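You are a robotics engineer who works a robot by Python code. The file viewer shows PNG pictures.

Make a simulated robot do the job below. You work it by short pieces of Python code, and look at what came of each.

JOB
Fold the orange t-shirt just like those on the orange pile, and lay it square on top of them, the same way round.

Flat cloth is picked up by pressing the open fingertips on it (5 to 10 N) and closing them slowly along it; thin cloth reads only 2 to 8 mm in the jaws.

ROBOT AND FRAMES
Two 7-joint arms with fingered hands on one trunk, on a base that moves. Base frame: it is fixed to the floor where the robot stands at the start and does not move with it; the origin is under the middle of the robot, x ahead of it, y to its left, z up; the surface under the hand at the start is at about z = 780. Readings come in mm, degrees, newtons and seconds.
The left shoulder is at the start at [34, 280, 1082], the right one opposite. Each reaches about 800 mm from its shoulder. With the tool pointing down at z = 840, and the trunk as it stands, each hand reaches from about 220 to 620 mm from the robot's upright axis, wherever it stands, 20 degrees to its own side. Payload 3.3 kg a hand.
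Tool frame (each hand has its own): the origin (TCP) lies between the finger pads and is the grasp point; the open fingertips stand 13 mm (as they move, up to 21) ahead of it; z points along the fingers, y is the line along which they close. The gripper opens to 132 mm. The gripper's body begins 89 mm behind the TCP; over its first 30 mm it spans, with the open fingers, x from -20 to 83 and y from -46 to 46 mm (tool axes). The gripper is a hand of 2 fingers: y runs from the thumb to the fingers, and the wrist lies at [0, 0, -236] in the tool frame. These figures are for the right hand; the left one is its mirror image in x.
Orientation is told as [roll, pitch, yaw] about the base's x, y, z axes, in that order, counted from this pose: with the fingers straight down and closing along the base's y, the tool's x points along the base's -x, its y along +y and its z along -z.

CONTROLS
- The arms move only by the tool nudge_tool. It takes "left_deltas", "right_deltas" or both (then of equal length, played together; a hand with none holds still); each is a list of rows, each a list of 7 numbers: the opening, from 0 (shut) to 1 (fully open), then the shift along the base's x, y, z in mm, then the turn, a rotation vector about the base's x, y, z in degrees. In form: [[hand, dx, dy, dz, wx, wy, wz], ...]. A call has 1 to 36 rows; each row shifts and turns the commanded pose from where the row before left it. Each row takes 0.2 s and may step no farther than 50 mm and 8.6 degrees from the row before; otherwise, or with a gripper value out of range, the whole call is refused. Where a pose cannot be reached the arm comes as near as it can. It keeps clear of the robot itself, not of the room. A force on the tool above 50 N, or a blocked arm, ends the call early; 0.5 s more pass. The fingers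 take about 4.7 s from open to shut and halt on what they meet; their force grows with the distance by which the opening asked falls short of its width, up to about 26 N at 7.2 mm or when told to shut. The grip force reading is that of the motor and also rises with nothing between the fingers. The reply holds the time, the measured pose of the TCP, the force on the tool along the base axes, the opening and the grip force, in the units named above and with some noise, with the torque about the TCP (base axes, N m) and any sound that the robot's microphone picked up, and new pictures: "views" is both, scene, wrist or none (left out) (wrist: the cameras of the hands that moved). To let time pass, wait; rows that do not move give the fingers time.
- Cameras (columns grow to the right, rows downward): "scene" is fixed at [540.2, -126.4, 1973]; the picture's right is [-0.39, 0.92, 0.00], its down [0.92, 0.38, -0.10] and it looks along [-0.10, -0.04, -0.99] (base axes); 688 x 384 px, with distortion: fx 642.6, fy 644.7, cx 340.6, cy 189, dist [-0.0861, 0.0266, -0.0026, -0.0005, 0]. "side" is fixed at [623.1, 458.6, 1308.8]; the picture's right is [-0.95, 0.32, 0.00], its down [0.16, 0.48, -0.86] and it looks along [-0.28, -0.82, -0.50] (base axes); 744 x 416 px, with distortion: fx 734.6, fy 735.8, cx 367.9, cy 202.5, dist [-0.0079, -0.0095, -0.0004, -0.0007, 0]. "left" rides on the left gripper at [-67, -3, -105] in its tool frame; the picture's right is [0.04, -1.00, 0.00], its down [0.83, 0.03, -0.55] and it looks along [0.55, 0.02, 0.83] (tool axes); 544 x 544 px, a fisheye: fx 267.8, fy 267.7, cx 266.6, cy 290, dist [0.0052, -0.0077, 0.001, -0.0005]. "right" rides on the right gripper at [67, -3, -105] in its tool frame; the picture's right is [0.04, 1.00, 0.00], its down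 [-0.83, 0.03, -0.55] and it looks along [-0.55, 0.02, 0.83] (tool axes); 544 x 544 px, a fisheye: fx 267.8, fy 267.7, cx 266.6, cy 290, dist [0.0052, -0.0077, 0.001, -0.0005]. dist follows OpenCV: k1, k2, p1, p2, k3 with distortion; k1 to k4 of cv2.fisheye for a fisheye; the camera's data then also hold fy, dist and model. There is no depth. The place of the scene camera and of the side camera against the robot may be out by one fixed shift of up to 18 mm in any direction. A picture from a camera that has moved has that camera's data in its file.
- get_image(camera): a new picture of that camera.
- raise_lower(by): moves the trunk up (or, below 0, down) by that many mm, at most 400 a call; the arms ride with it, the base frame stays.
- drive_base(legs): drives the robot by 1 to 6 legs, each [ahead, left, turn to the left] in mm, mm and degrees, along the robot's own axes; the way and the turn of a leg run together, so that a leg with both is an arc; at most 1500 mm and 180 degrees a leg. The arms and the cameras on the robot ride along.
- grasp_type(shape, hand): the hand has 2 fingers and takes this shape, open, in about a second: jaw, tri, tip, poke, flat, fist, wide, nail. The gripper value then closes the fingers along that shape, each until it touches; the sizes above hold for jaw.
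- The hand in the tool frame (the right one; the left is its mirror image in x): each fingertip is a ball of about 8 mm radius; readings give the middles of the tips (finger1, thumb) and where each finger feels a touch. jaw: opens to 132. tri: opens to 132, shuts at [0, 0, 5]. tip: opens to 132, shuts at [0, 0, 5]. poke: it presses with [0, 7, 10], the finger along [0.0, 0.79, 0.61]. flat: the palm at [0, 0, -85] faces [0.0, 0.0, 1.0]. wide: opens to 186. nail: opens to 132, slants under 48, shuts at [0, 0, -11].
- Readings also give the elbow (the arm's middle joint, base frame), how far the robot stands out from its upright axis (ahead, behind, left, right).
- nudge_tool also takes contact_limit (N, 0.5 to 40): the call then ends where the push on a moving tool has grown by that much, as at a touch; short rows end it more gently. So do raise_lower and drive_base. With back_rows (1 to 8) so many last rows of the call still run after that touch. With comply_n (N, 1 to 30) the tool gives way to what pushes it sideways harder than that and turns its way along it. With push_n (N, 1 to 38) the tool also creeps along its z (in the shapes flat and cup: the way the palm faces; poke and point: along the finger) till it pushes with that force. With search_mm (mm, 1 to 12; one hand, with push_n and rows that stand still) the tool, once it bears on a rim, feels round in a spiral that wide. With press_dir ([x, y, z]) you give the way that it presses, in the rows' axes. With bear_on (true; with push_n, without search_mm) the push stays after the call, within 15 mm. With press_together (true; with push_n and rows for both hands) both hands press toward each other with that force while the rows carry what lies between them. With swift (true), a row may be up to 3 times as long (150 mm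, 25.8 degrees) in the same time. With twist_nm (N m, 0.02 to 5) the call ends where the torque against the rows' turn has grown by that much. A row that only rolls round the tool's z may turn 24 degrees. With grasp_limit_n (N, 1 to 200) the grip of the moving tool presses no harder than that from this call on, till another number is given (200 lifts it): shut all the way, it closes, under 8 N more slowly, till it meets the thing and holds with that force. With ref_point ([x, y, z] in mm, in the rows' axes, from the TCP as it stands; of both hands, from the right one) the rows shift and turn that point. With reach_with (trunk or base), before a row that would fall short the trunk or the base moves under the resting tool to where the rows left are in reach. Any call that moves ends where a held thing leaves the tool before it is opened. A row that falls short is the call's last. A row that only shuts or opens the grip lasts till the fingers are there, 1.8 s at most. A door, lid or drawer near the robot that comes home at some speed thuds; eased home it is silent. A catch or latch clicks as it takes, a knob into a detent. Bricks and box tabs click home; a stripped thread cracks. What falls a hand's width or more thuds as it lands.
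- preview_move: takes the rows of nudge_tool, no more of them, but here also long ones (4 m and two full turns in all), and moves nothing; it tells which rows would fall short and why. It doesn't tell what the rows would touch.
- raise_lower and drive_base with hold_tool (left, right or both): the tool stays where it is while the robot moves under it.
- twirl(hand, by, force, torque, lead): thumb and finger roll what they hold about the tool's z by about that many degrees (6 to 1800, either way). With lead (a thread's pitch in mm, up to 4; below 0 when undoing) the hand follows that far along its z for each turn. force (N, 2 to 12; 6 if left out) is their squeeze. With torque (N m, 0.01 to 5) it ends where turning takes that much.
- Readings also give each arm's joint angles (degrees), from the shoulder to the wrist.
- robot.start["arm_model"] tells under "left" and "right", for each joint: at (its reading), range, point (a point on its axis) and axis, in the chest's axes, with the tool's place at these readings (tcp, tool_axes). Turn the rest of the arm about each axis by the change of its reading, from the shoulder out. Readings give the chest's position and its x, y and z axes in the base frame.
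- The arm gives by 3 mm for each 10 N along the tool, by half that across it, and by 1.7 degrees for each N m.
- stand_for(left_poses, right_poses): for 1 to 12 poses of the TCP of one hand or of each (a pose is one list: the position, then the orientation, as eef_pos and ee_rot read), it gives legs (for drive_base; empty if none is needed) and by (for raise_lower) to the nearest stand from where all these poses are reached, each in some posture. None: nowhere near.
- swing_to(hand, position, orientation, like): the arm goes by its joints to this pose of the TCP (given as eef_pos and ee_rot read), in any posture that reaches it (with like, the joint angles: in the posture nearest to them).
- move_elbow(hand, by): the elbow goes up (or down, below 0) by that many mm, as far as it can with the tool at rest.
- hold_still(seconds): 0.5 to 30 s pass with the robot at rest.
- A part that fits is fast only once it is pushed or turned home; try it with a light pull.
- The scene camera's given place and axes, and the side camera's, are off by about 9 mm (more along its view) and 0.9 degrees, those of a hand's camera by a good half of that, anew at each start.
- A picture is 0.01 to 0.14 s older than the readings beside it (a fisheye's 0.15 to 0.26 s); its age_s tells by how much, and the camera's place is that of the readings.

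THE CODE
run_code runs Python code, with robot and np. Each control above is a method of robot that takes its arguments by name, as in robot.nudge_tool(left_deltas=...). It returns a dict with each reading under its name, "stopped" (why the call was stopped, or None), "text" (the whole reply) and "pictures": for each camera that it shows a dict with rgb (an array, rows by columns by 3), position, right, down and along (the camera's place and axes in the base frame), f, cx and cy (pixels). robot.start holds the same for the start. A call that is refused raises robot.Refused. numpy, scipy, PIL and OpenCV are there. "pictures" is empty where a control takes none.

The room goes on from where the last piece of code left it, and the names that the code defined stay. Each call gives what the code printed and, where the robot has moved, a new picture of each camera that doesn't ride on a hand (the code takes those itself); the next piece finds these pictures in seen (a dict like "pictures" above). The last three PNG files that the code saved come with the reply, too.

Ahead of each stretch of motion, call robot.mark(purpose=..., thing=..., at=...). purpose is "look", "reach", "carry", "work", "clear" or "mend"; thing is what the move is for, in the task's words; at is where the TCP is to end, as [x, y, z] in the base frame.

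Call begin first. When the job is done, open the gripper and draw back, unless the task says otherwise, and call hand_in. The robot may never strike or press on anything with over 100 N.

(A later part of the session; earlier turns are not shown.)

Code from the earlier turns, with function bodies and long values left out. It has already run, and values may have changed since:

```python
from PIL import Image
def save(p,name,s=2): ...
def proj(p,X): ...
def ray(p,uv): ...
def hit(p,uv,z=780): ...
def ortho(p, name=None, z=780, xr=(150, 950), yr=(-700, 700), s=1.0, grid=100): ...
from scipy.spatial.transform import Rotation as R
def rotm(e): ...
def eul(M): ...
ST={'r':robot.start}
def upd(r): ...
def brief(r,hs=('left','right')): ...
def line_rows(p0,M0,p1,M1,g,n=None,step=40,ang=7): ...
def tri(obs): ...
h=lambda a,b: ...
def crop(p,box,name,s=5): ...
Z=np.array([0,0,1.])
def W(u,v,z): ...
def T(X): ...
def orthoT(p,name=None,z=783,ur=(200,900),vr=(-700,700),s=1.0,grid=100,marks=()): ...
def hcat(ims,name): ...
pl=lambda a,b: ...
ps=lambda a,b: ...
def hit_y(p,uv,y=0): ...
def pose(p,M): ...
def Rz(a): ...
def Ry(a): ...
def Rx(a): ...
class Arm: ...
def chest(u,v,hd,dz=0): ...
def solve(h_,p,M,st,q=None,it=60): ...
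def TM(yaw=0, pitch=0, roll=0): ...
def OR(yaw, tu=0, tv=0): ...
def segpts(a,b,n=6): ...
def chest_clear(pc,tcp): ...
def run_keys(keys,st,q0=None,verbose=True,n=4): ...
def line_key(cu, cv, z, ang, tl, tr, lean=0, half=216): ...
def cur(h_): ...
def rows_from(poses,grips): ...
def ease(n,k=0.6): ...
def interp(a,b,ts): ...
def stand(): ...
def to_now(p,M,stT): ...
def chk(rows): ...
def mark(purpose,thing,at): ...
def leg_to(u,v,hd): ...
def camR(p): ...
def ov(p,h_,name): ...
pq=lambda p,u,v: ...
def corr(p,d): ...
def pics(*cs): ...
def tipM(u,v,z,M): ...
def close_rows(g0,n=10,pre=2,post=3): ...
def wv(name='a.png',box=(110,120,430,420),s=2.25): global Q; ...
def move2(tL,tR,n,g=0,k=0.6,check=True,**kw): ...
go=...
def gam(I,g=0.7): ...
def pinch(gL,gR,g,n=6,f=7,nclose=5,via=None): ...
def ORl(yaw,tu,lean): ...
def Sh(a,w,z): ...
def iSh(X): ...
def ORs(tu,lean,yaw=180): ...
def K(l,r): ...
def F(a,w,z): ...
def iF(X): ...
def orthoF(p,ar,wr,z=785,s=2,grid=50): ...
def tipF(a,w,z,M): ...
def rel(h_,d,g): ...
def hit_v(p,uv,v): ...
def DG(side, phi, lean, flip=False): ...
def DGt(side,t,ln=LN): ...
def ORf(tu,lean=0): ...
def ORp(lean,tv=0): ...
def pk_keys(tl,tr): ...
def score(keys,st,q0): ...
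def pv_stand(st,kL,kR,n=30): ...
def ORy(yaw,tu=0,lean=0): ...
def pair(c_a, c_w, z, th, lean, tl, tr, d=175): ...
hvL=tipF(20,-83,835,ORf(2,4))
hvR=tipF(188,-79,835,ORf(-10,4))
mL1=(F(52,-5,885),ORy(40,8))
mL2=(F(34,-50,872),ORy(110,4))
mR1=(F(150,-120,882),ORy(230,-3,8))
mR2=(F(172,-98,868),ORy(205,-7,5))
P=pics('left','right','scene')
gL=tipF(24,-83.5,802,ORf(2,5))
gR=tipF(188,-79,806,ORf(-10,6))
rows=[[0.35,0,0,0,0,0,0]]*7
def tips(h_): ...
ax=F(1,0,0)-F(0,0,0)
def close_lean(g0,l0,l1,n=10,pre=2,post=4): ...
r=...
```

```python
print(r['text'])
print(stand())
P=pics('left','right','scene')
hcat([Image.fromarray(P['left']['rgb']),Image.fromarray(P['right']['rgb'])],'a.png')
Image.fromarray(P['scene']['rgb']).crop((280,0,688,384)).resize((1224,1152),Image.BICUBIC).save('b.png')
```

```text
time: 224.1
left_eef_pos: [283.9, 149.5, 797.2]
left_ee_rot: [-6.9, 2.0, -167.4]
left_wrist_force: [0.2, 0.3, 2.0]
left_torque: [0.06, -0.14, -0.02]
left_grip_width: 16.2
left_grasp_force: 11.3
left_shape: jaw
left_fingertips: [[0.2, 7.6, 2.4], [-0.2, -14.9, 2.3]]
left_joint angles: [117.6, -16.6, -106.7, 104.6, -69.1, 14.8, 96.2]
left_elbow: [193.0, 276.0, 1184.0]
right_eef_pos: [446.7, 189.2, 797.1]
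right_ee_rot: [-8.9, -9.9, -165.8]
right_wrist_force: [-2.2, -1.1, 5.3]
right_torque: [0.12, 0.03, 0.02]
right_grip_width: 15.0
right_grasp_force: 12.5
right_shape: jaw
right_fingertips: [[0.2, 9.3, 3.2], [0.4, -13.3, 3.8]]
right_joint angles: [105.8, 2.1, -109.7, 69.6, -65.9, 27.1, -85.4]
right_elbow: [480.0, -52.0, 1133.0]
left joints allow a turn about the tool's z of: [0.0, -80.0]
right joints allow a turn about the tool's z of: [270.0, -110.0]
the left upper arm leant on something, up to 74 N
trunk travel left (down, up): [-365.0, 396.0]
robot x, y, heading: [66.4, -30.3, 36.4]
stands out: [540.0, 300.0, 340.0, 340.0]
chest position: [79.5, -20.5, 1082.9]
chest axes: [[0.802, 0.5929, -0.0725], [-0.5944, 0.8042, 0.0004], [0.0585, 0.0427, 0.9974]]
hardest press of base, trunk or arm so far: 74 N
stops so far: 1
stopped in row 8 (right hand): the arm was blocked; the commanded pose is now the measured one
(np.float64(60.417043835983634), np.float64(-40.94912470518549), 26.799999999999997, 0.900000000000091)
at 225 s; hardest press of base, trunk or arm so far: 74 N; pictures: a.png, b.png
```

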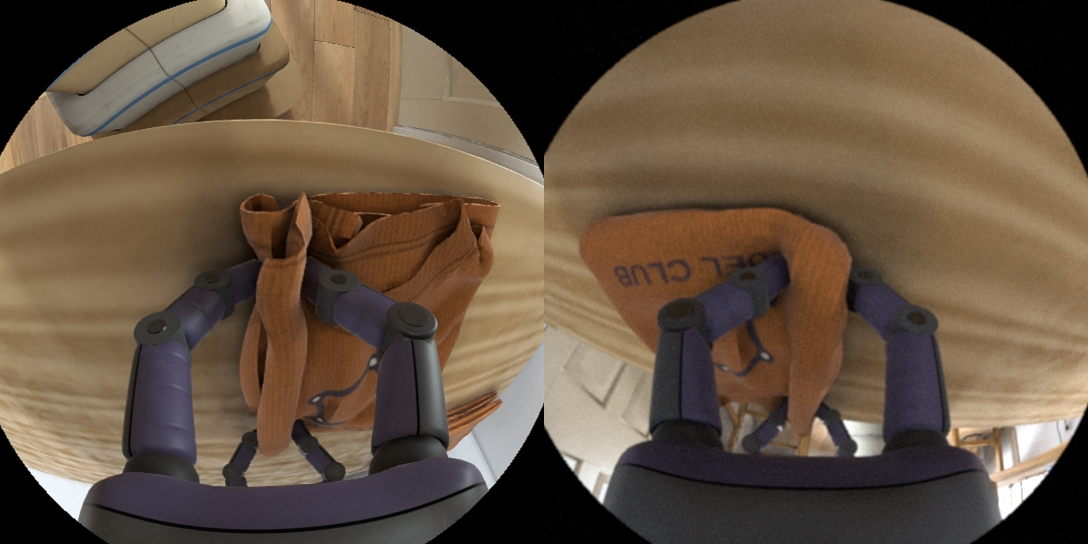

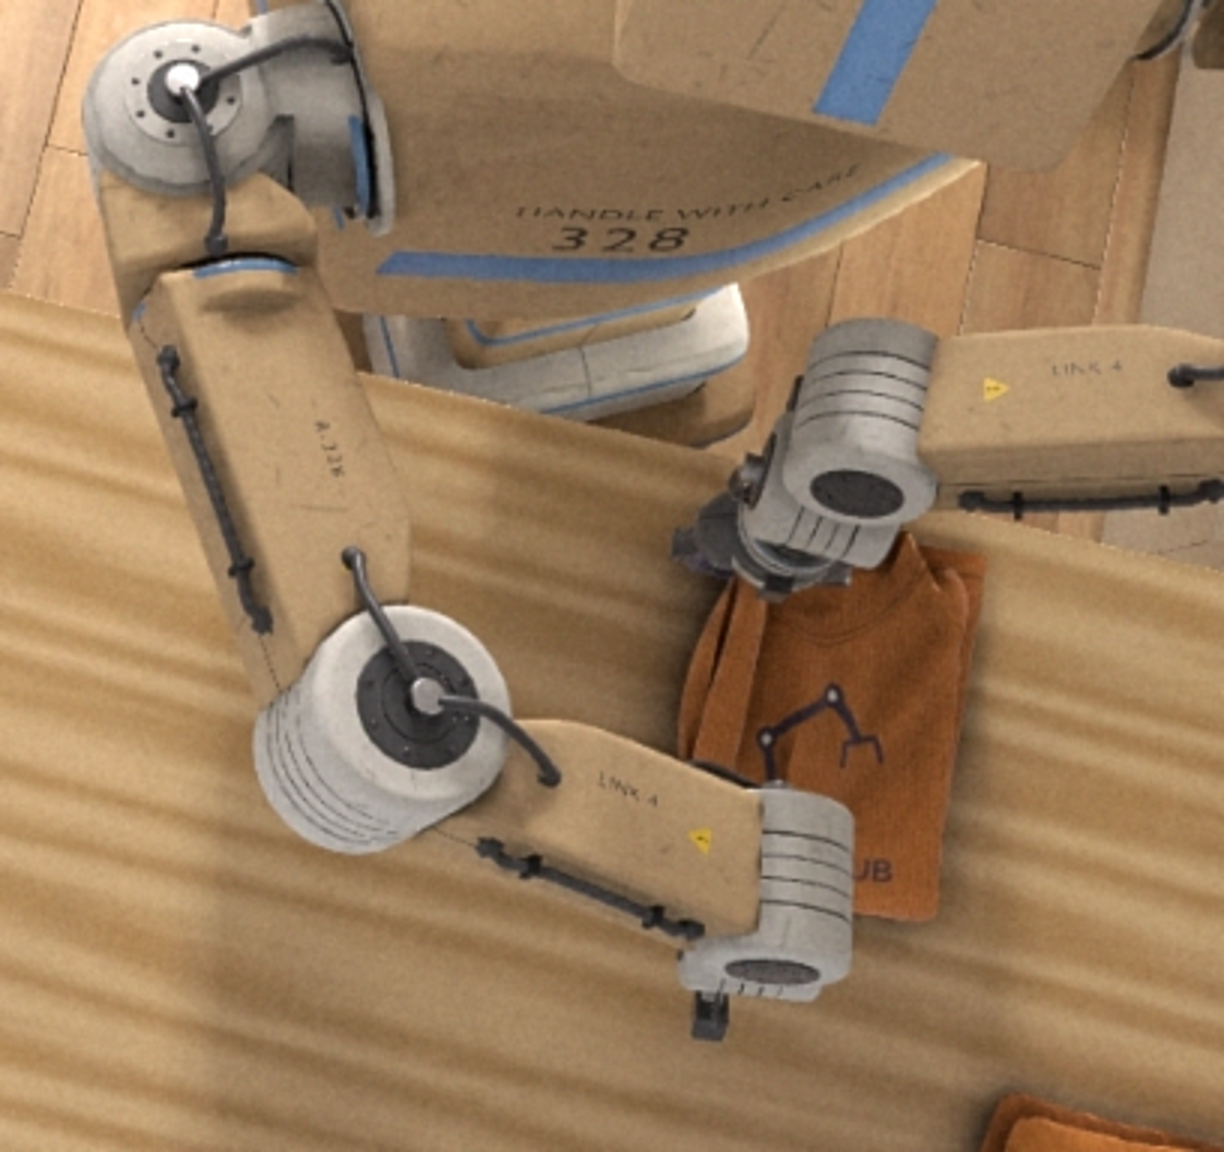

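```python
stn=stand(); qL=np.array(r['left_joint angles']); qR=np.array(r['right_joint angles'])
pL,ML=cur('left'); pR,MR=cur('right')
axa=F(1,0,0)-F(0,0,0); axw=F(0,1,0)-F(0,0,0)
def rot(v,d): return R.from_rotvec(np.array(v)*d,degrees=True).as_matrix()
q,e1,e2,pts,pc=solve('left',pL,ML,stn,qL,30); print('now',q.round(1),e1,e2)
for nm,p,M in [('lean-6',pL,rot(axa,-6)@ML),('w+20',pL+20*axw,ML),('up40',pL+40*Z,ML),('a+20',pL+20*axa,ML),('a-20',pL-20*axa,ML),('tu+6',pL,rot(axw,-6)@ML),('tu-6',pL,rot(axw,6)@ML)]:
    q2,e1,e2,pts,pc=solve('left',p,M,stn,q,30); print(nm,q2.round(1),round(e1,1))
rowsL=[[0,0,0,0]+[float(x) for x in axa*-2.0]]*4+[[0]*7]*2
print(robot.preview_move(left_deltas=rowsL,right_deltas=[[0]*7]*6)['text'])
```

```text
now [ 120.6  -17.2 -110.   105.3  -63.9   16.4   97.3] 1.5923926945770695e-13 3.6482949596149026e-14
lean-6 [ 118.5  -10.8 -109.4  109.   -60.8   13.5   95.9] 0.0
w+20 [ 121.   -13.9 -111.6  108.1  -62.8   15.5   96.4] 0.0
up40 [ 128.3  -15.6 -107.6  106.6  -62.1   23.3   97.8] 0.0
a+20 [ 120.   -18.2 -111.5   99.6  -64.    18.1   92.8] 0.0
a-20 [ 121.3  -16.7 -108.8  110.7  -63.4   15.   102.1] 0.0
tu+6 [ 121.5  -17.2 -109.1  111.7  -64.     8.8  103.9] 0.0
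tu-6 [ 119.9  -18.4 -112.    98.3  -63.7   24.5   91.1] 0.0
every row is in reach
left fingertips at the last pose, as now bent (base frame): [[285.0, 141.0, 794.0], [280.0, 165.0, 793.0]]
right fingertips at the last pose, as now bent (base frame): [[448.0, 180.0, 791.0], [443.0, 203.0, 794.0]]
at 225 s; hardest press of base, trunk or arm so far: 74 N; pictures: scene, side
```

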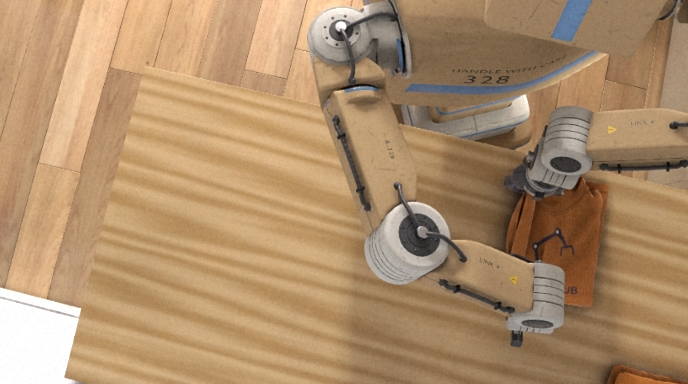

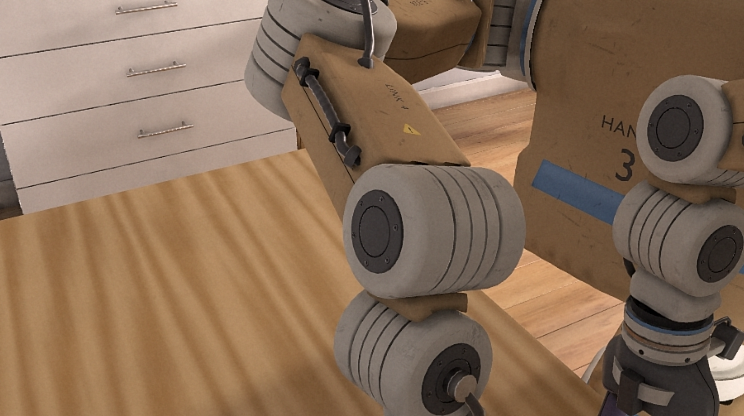

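```python
mark('mend','orange t-shirt',pL)
rowsL=[[0,0,0,0]+[float(x) for x in axa*-1.75]]*4+[[0]*7]*1
r=upd(robot.nudge_tool(left_deltas=rowsL,right_deltas=[[0]*7]*5)); brief(r)
print([l for l in r['text'].split('\n') if 'lean' in l or 'press' in l or 'stop' in l or 'touch' in l])
print(tips('left'),tips('right'),r['left_fingertips'],r['right_fingertips'])
wv('a.png',box=(100,100,440,420),s=2.2)
```

```text
t 226.0 stopped None
left [283.4 149.9 798.4] [   0.     2.3 -167.1] F [0.9, 1.1, 2.3] w 11.2 gf 25.8 q [ 116.   -9. -106.  110.  -65.   11.   95.]
right [446.6 189.5 797.5] [  -9.    -9.9 -165.8] F [-1.7, -1.1, 5.5] w 11.7 gf 26.1 q [ 106.    2. -110.   70.  -66.   27.  -85.]
['the left upper arm leant on something, up to 15 N', 'hardest press of base, trunk or arm so far: 74 N', 'stops so far: 1']
[array([ 20.8, -90.1, 795. ]), array([ 20.9, -69.6, 795.4])] [array([187.4, -86.2, 793. ]), array([188. , -65.2, 795.8])] [[0.2, 7.5, 3.4], [0.5, -13.0, 3.0]] [[-0.4, 7.9, 3.4], [0.4, -13.3, 3.8]]
at 226 s; hardest press of base, trunk or arm so far: 74 N; pictures: scene, side, a.png
```

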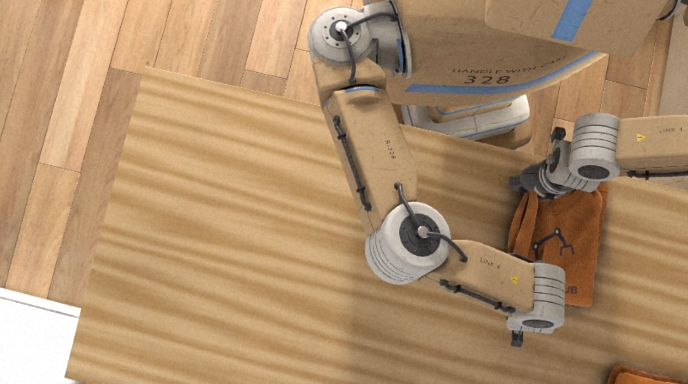

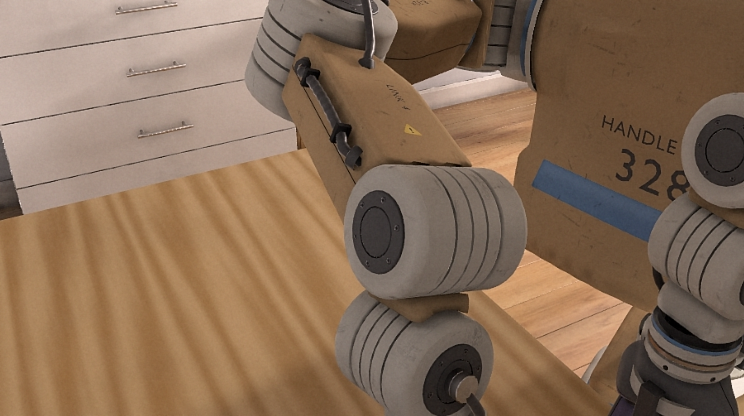

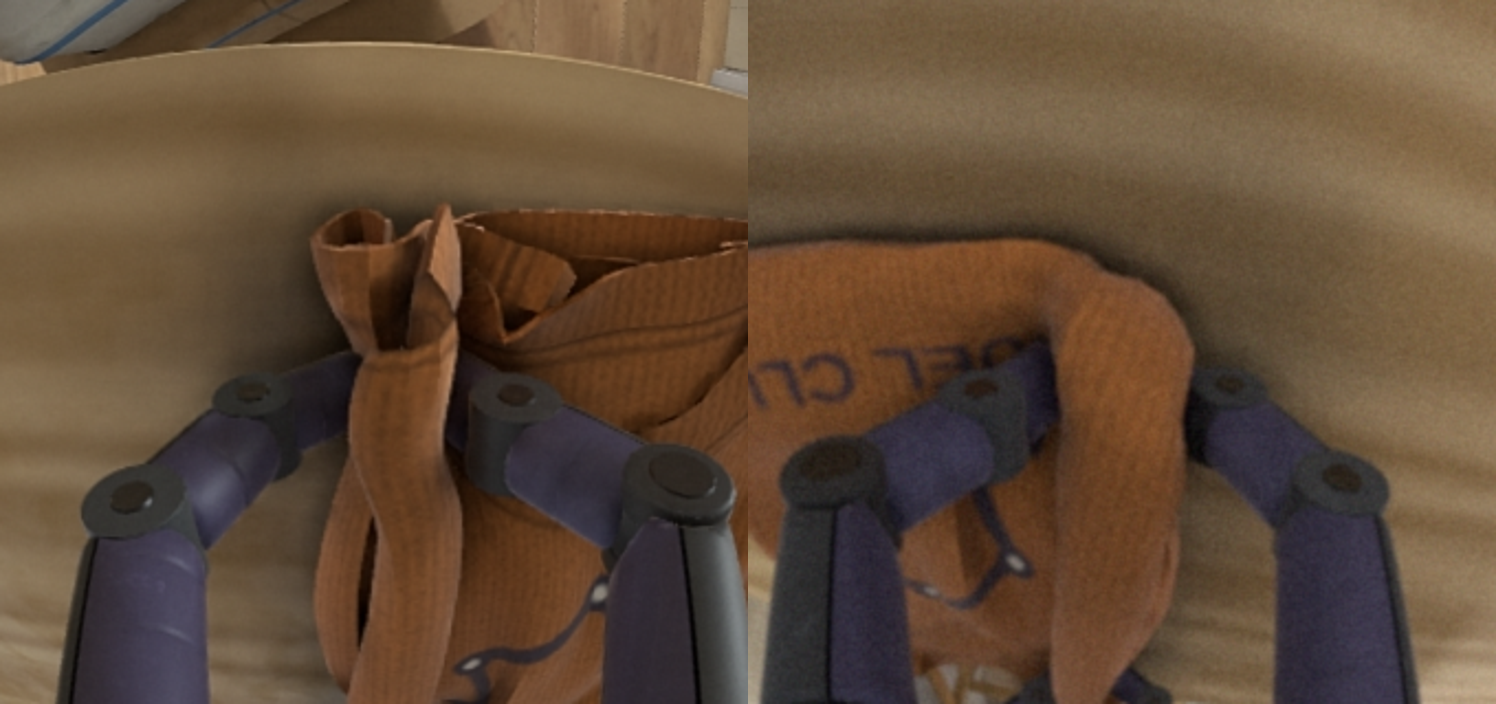

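```python
def flags(r): print([l for l in r['text'].split('\n') if 'lean' in l or 'press' in l or 'stop' in l or 'touch' in l or 'sound' in l or 'left the' in l])
pL,ML=cur('left'); pR,MR=cur('right')
kL=(pL+12*axw+55*Z,ML); kR=(pR+9*axw+55*Z,rot(axa,-4)@MR)
mark('carry','orange t-shirt',W(640,518,850))
r=go([kL],[kR],6,g=0,k=0.8); flags(r)
wv('a.png',box=(80,60,480,460),s=1.9)
```

```text
t 228.1 stopped None
left [280.1 160.9 852.3] [ 1.00e-01  2.20e+00 -1.67e+02] F [0.7, 0.3, -0.2] w 11.2 gf 26.2 q [ 122.   -4. -100.  112.  -69.   19.   94.]
right [444.8 199.2 850.3] [  -4.9   -9.8 -166.4] F [-0.3, 0.2, -0.5] w 11.4 gf 11.8 q [ 115.   -6. -116.   60.  -69.   41.  -87.]
['hardest press of base, trunk or arm so far: 74 N', 'stops so far: 1']
at 228 s; hardest press of base, trunk or arm so far: 74 N; pictures: scene, side, a.png
```

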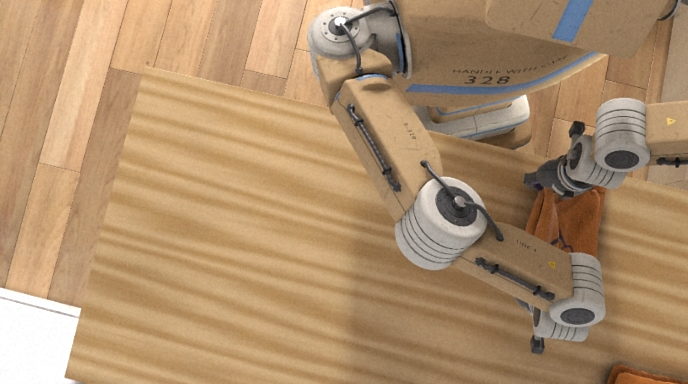

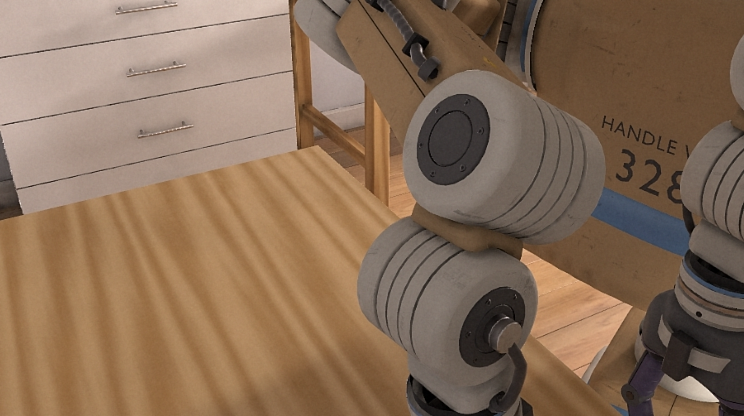

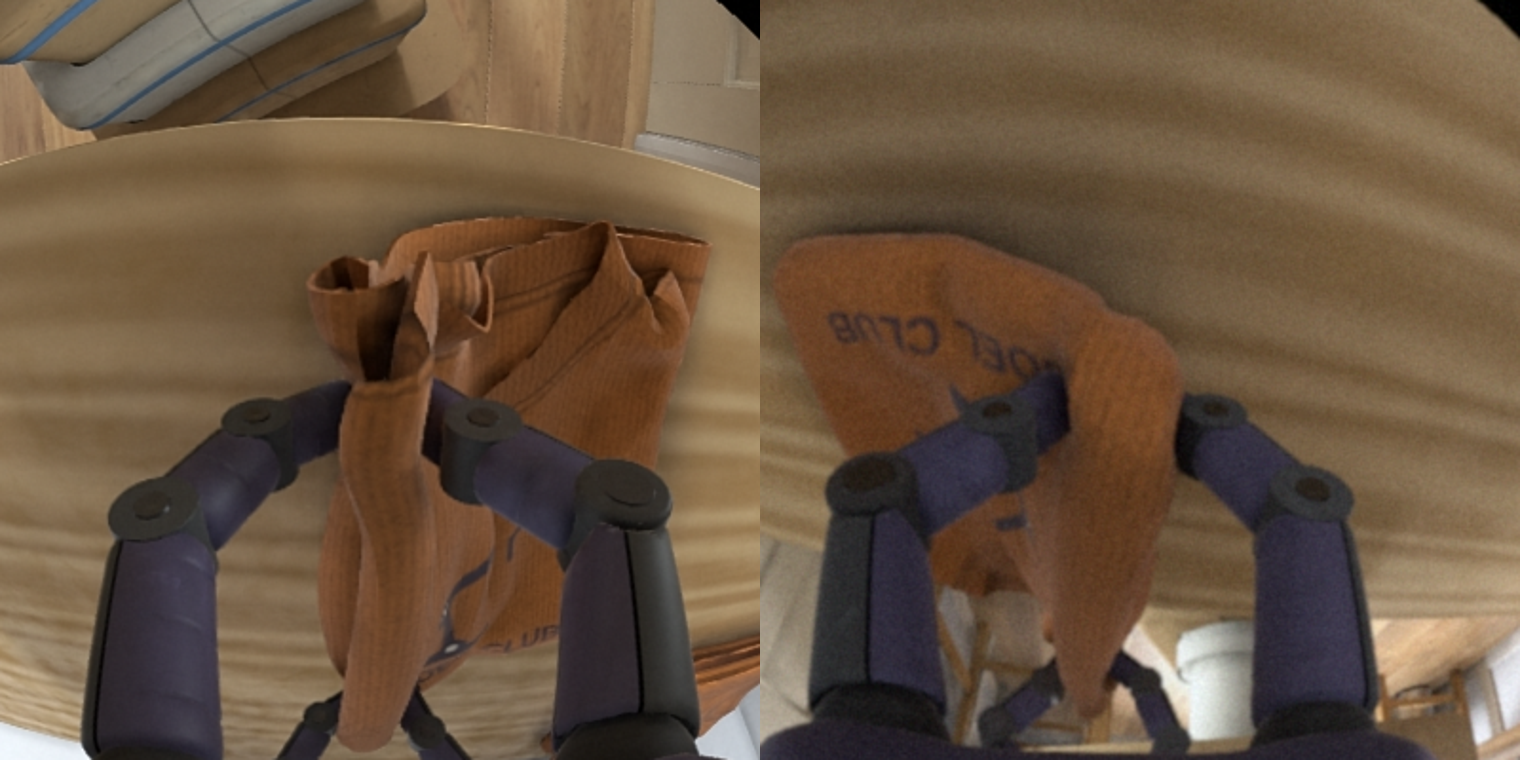

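```python
pL,ML=cur('left'); pR,MR=cur('right'); print(iF(pL),iF(pR),np.linalg.norm(pL-pR),r['right_fingertips'],r['left_fingertips'])
D=float(np.linalg.norm(pL-pR))
def pairR(u,v,z,th,lnL,lnR,tl,tr):
    # right hand at (u,v,z); packet turned by th from its lie on the table
    Rr=Rz(th); pr=W(u,v,z)
    return (pr-Rr@axa*D,Rr@ORf(tl,lnL)),(pr,Rr@ORf(tr,lnR))
print(T(pR))
seq=[pairR(470,128,905,-3,2,6,1,-11),pairR(465,125,955,-16,6,12,0,-13),pairR(460,112,990,-50,18,22,-2,-15),pairR(470,105,1005,-92.8,35,35,-4,-15)]
stn=stand()
def simq(kL,kR,st,n=5,q0=None):
    for h_,ks in (('left',kL),('right',kR)):
        q=np.array(ST['r'][h_+'_joint angles']) if q0 is None else q0[h_]; ks=([cur(h_)] if q0 is None else [])+list(ks)
        for i in range(1,len(ks)):
            for p,M in interp(ks[i-1],ks[i],np.linspace(0,1,n+1)[1:]): q,e1,e2,pts,pc=solve(h_,p,M,st,q,20)
            print(h_[0],i,q.round(),round(e1),round(e2),'elb',T(pts[3]).round())
simq([s_[0] for s_ in seq],[s_[1] for s_ in seq],stn)
go([s_[0] for s_ in seq],[s_[1] for s_ in seq],22,g=0,k=0.7,dry=True)
```

```text
[ 19.56044274 -71.10557701 852.3       ] [188.64273002 -69.06593713 850.3       ] 169.10641619997745 [[-0.2, 8.8, 3.8], [0.0, -13.9, 4.0]] [[0.2, 7.5, 3.4], [0.5, -13.0, 3.0]]
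[471.79137163 122.23167205 850.3       ]
l 1 [ 138.   -3. -106.  111.  -58.   33.   90.] 0 0 elb [ 175.  284. 1277.]
l 2 [ 147.    0. -109.  110.  -59.   42.   71.] 0 0 elb [ 139.  283. 1310.]
l 3 [ 153.    3. -116.  108.  -63.   34.   27.] 0 0 elb [ 114.  289. 1326.]
l 4 [ 142.   14. -119.  101.  -51.   10.  -25.] 0 0 elb [ 124.  358. 1288.]
r 1 [ 124.   -8. -124.   62.  -59.   54.  -77.] 0 0 elb [ 417. -106. 1213.]
r 2 [ 129.    4. -115.   75.  -56.   47.  -59.] 0 0 elb [ 434. -161. 1242.]
r 3 [ 134.   17. -104.  103.  -57.   20.  -13.] 0 0 elb [ 444. -229. 1263.]
r 4 [ 150.   -4. -111.  108.  -64.   11.   43.] 0 0 elb [ 347. -159. 1318.]
['max step 23.1 mm 6.6 deg', 'max step 19.1 mm 6.6 deg'] every row is in reach
left fingertips at the last pose, as now bent (base frame): [[414.0, 348.0, 999.0], [430.0, 351.0, 1010.0]]
right fingertips at the last pose, as now bent (base frame): [[441.0, 181.0, 998.0], [459.0, 184.0, 1011.0]]
at 228 s; hardest press of base, trunk or arm so far: 74 N; pictures: scene, side
```

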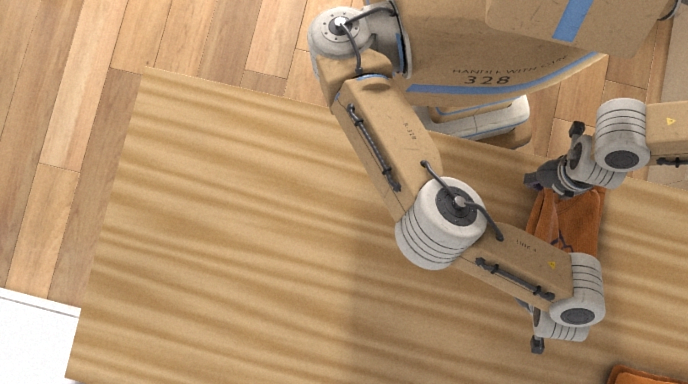

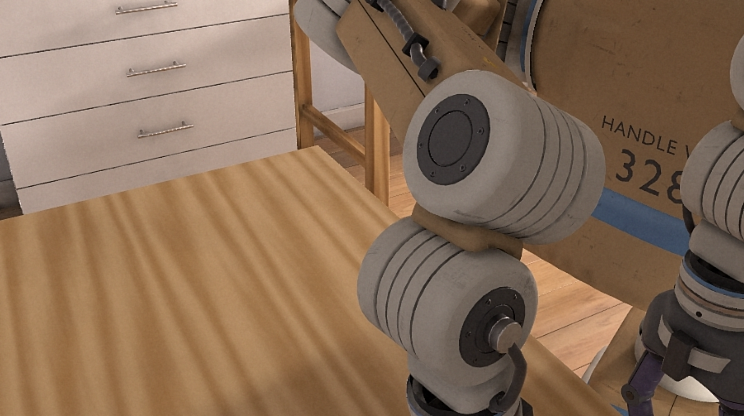

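```python
D=168.0
seq=[pairR(466,122,905,-4,2,7,1,-11),pairR(460,116,955,-17,6,13,0,-13),pairR(458,106,990,-50,18,22,-2,-15),pairR(475,100,1005,-92.8,35,35,-4,-15)]
r=go([s_[0] for s_ in seq],[s_[1] for s_ in seq],22,g=0,k=0.7); flags(r)
print(r['right_fingertips'],r['left_fingertips'])
P=pics('left','right','scene')
hcat([Image.fromarray(P['left']['rgb']),Image.fromarray(P['right']['rgb'])],'a.png')
```

```text
t 233.3 stopped None
left [ 423.9  343.9 1004.2] [-35.   -3.3 102.2] F [0.0, -0.7, 0.3] w 11.4 gf 26.4 q [ 143.   12. -120.  100.  -50.   11.  -24.]
right [ 451.7  177.6 1004.9] [-35.6 -12.5 108.3] F [-0.3, 0.8, -0.4] w 10.9 gf 11.7 q [ 146.   -0. -106.  109.  -71.    9.   41.]
['hardest press of base, trunk or arm so far: 74 N', 'stops so far: 1']
[[0.0, 8.3, 3.1], [-0.4, -13.1, 4.0]] [[0.2, 7.5, 3.4], [0.5, -13.0, 3.0]]
at 234 s; hardest press of base, trunk or arm so far: 74 N; pictures: scene, side, a.png
```

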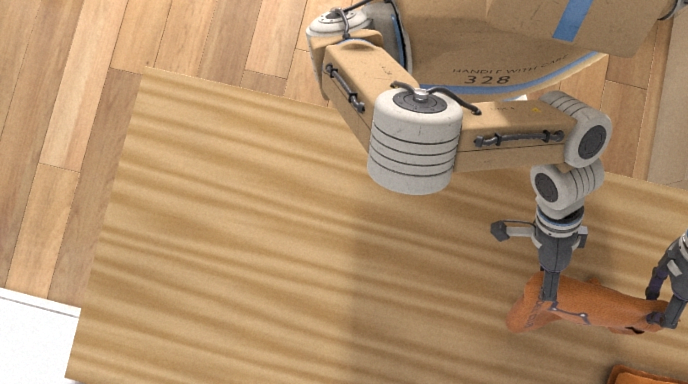

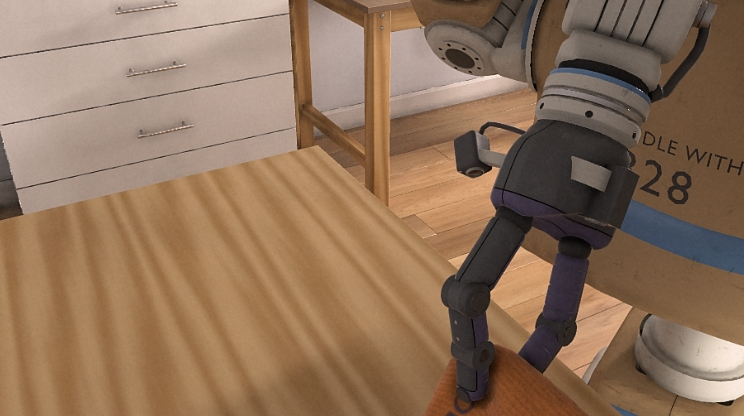

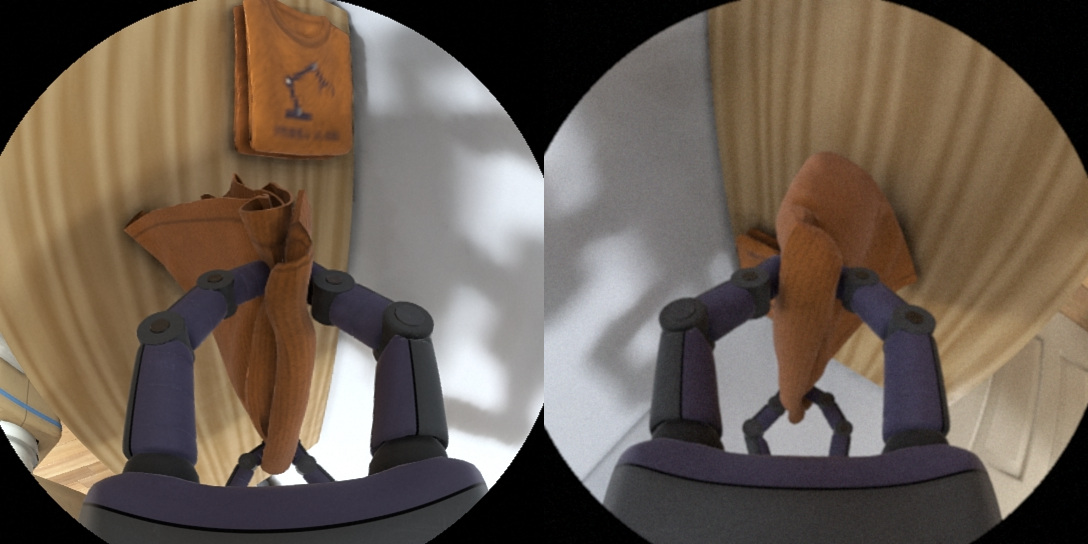

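```python
P=pics('left','right','scene','side')
def crop(p,box,s): return gam(Image.fromarray(p['rgb']).crop(box).resize((int((box[2]-box[0])*s),int((box[3]-box[1])*s)),Image.BICUBIC),0.75)
hcat([crop(P['left'],(100,140,380,490),3),crop(P['right'],(170,130,420,480),3)],'a.png')
crop(P['scene'],(470,230,688,384),5).save('b.png')
orthoT(P['left'],'c.png',z=818,ur=(540,830),vr=(280,600),s=3,grid=50)
for c in P: print(c,T(P[c]['position']).round(1))
```

```text
left [ 411.8  324.8 1093.3]
right [ 424.     3.8 1080.6]
scene [ 510.  -211.4 1968.4]
side [ 688.9  340.9 1305.1]
at 234 s; hardest press of base, trunk or arm so far: 74 N; pictures: a.png, b.png, c.png
```

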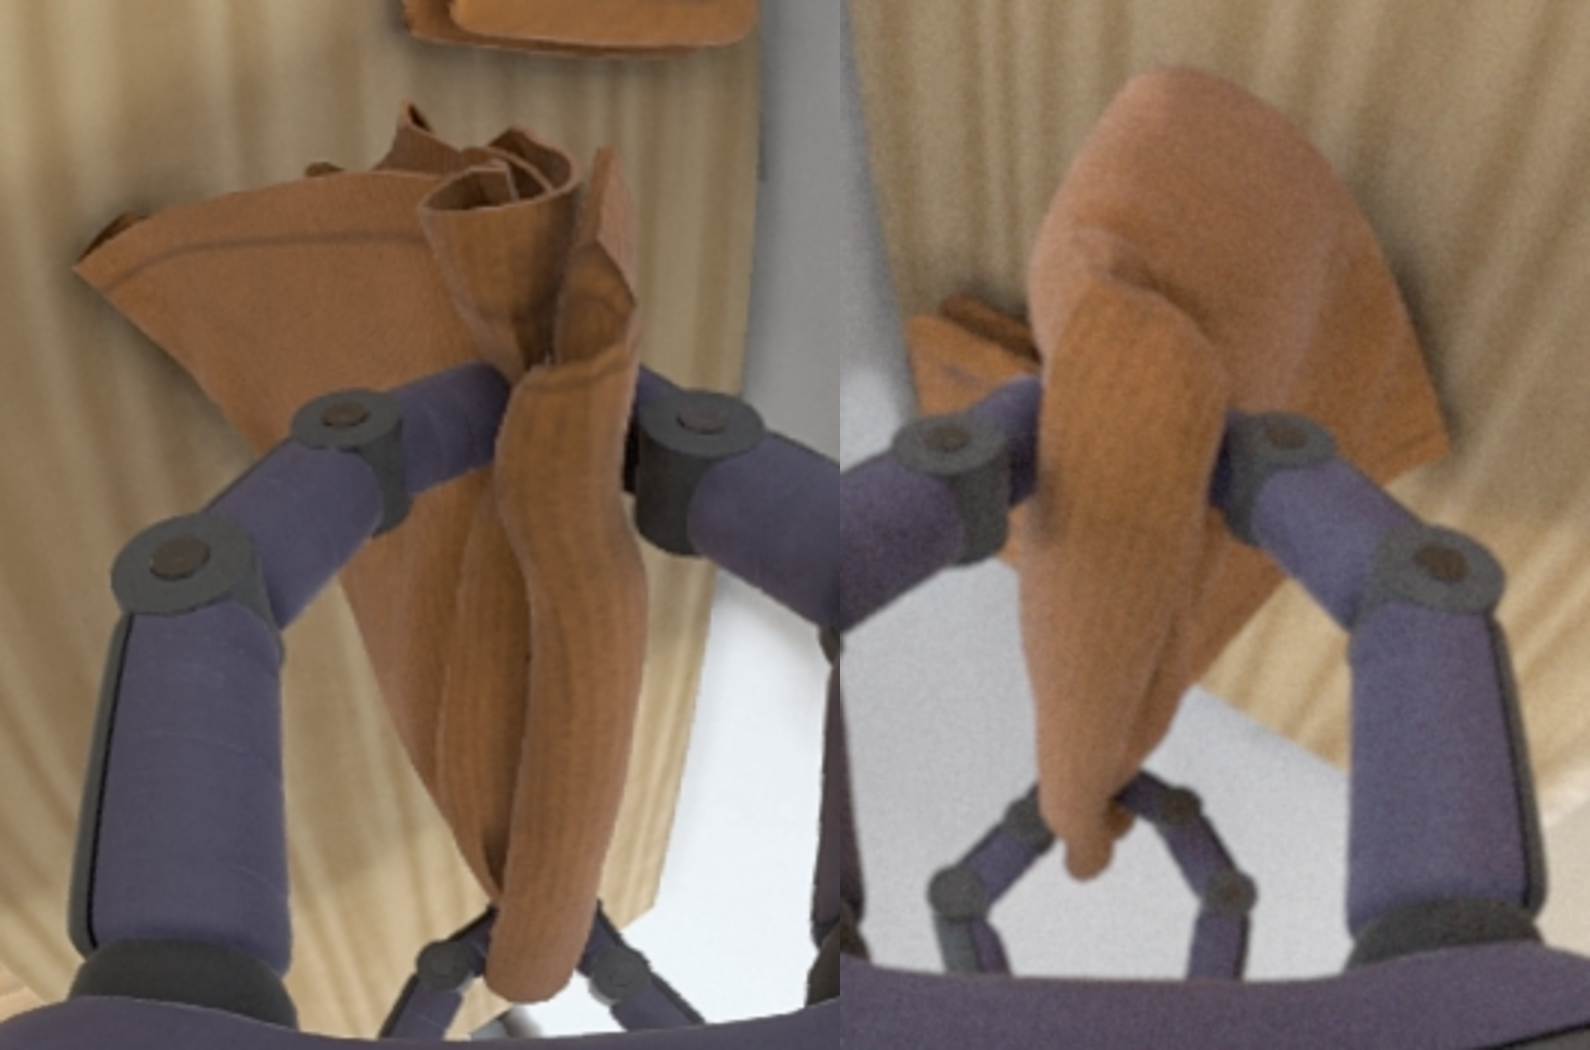

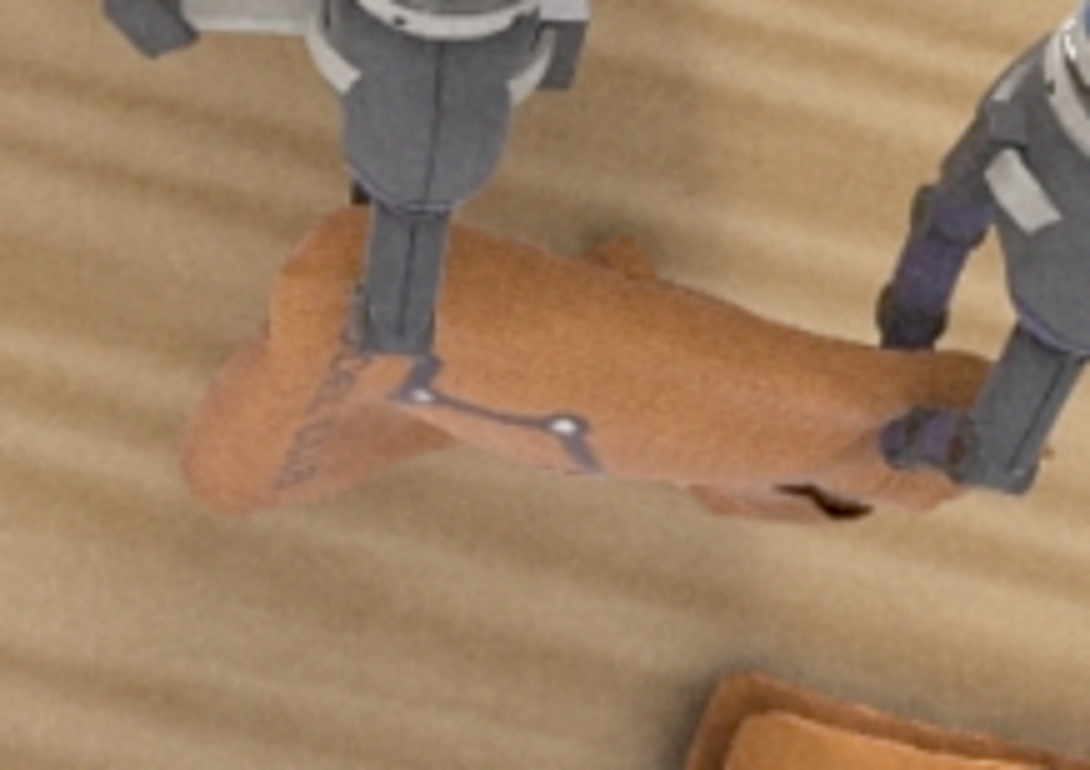

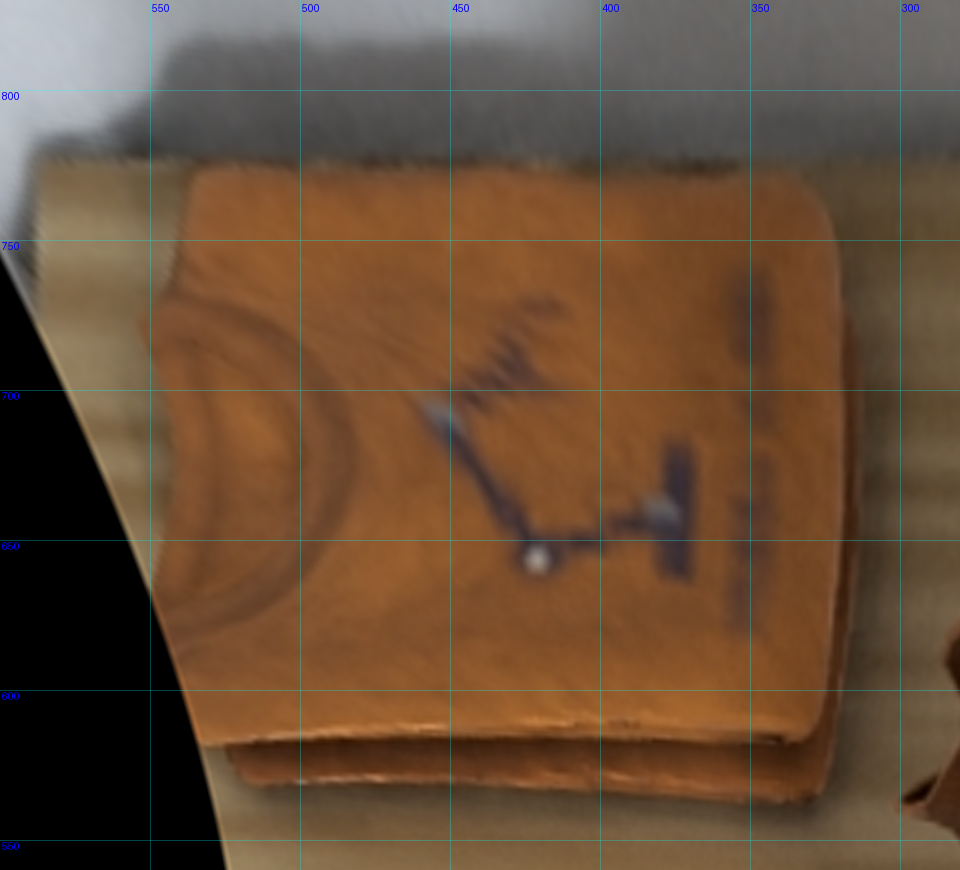

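```python
X,e=tri([(P['left'],(125.7,228.7)),(P['right'],(372.7,279)),(P['scene'],(595,278))]); print('hem low corner',T(X).round(),e)
X,e=tri([(P['right'],(170+(1170-840)/3,130+68/3)),(P['scene'],(470+195/5,230+470/5))]); print('fold low corner',T(X).round(),e)
for z in (800,830,860,890):
    print(z,'L neck pt',T(hit(P['left'],(100+408/3,140+102/3),z)).round(),'L small',T(hit(P['left'],(100+315/3,140+168/3),z)).round(),'S pt',T(hit(P['scene'],(470+700/5,230+505/5),z)).round())
print(T(cur('left')[0]),T(cur('right')[0]))
```

```text
hem low corner [435. 260. 786.] [np.float64(1.0), np.float64(0.7), np.float64(1.1)]
fold low corner [551.  94. 871.] [np.float64(3.4), np.float64(2.0)]
800 L neck pt [573. 298. 800.] L small [530. 277. 800.] S pt [525. 303. 800.]
830 L neck pt [556. 301. 830.] L small [518. 282. 830.] S pt [524. 289. 830.]
860 L neck pt [540. 304. 860.] L small [506. 287. 860.] S pt [524. 276. 860.]
890 L neck pt [523. 306. 890.] L small [493. 292. 890.] S pt [524. 263. 890.]
[ 475.31549211  268.39076542 1004.2       ] [ 474.99253936   99.78345329 1004.9       ]
at 234 s; hardest press of base, trunk or arm so far: 74 N; pictures: none, as the robot has not moved
```

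```python
def avgpic(c,n=6):
    ps=[pics(c)[c] for i in range(n)]; p=dict(ps[-1]); p['rgb']=np.clip(np.mean([q['rgb'].astype(float) for q in ps],0),0,255).astype(np.uint8); return p
PA={c:avgpic(c,4) for c in ['left','right','scene']}
def crop2(p,box,s,lo=20,hi=200):
    a=p['rgb'][box[1]:box[3],box[0]:box[2]].astype(float); a=np.clip((a-lo)/(hi-lo),0,1)**0.8*255
    return Image.fromarray(a.astype(np.uint8)).resize((int((box[2]-box[0])*s),int((box[3]-box[1])*s)),Image.LANCZOS)
crop2(PA['left'],(110,160,330,320),6.5,hi=170).save('a.png')
crop2(PA['right'],(220,140,400,420),4,hi=170).save('b.png')
crop2(PA['scene'],(490,250,688,350),7,hi=230).save('c.png')
```

```text
at 234 s; hardest press of base, trunk or arm so far: 74 N; pictures: a.png, b.png, c.png
```

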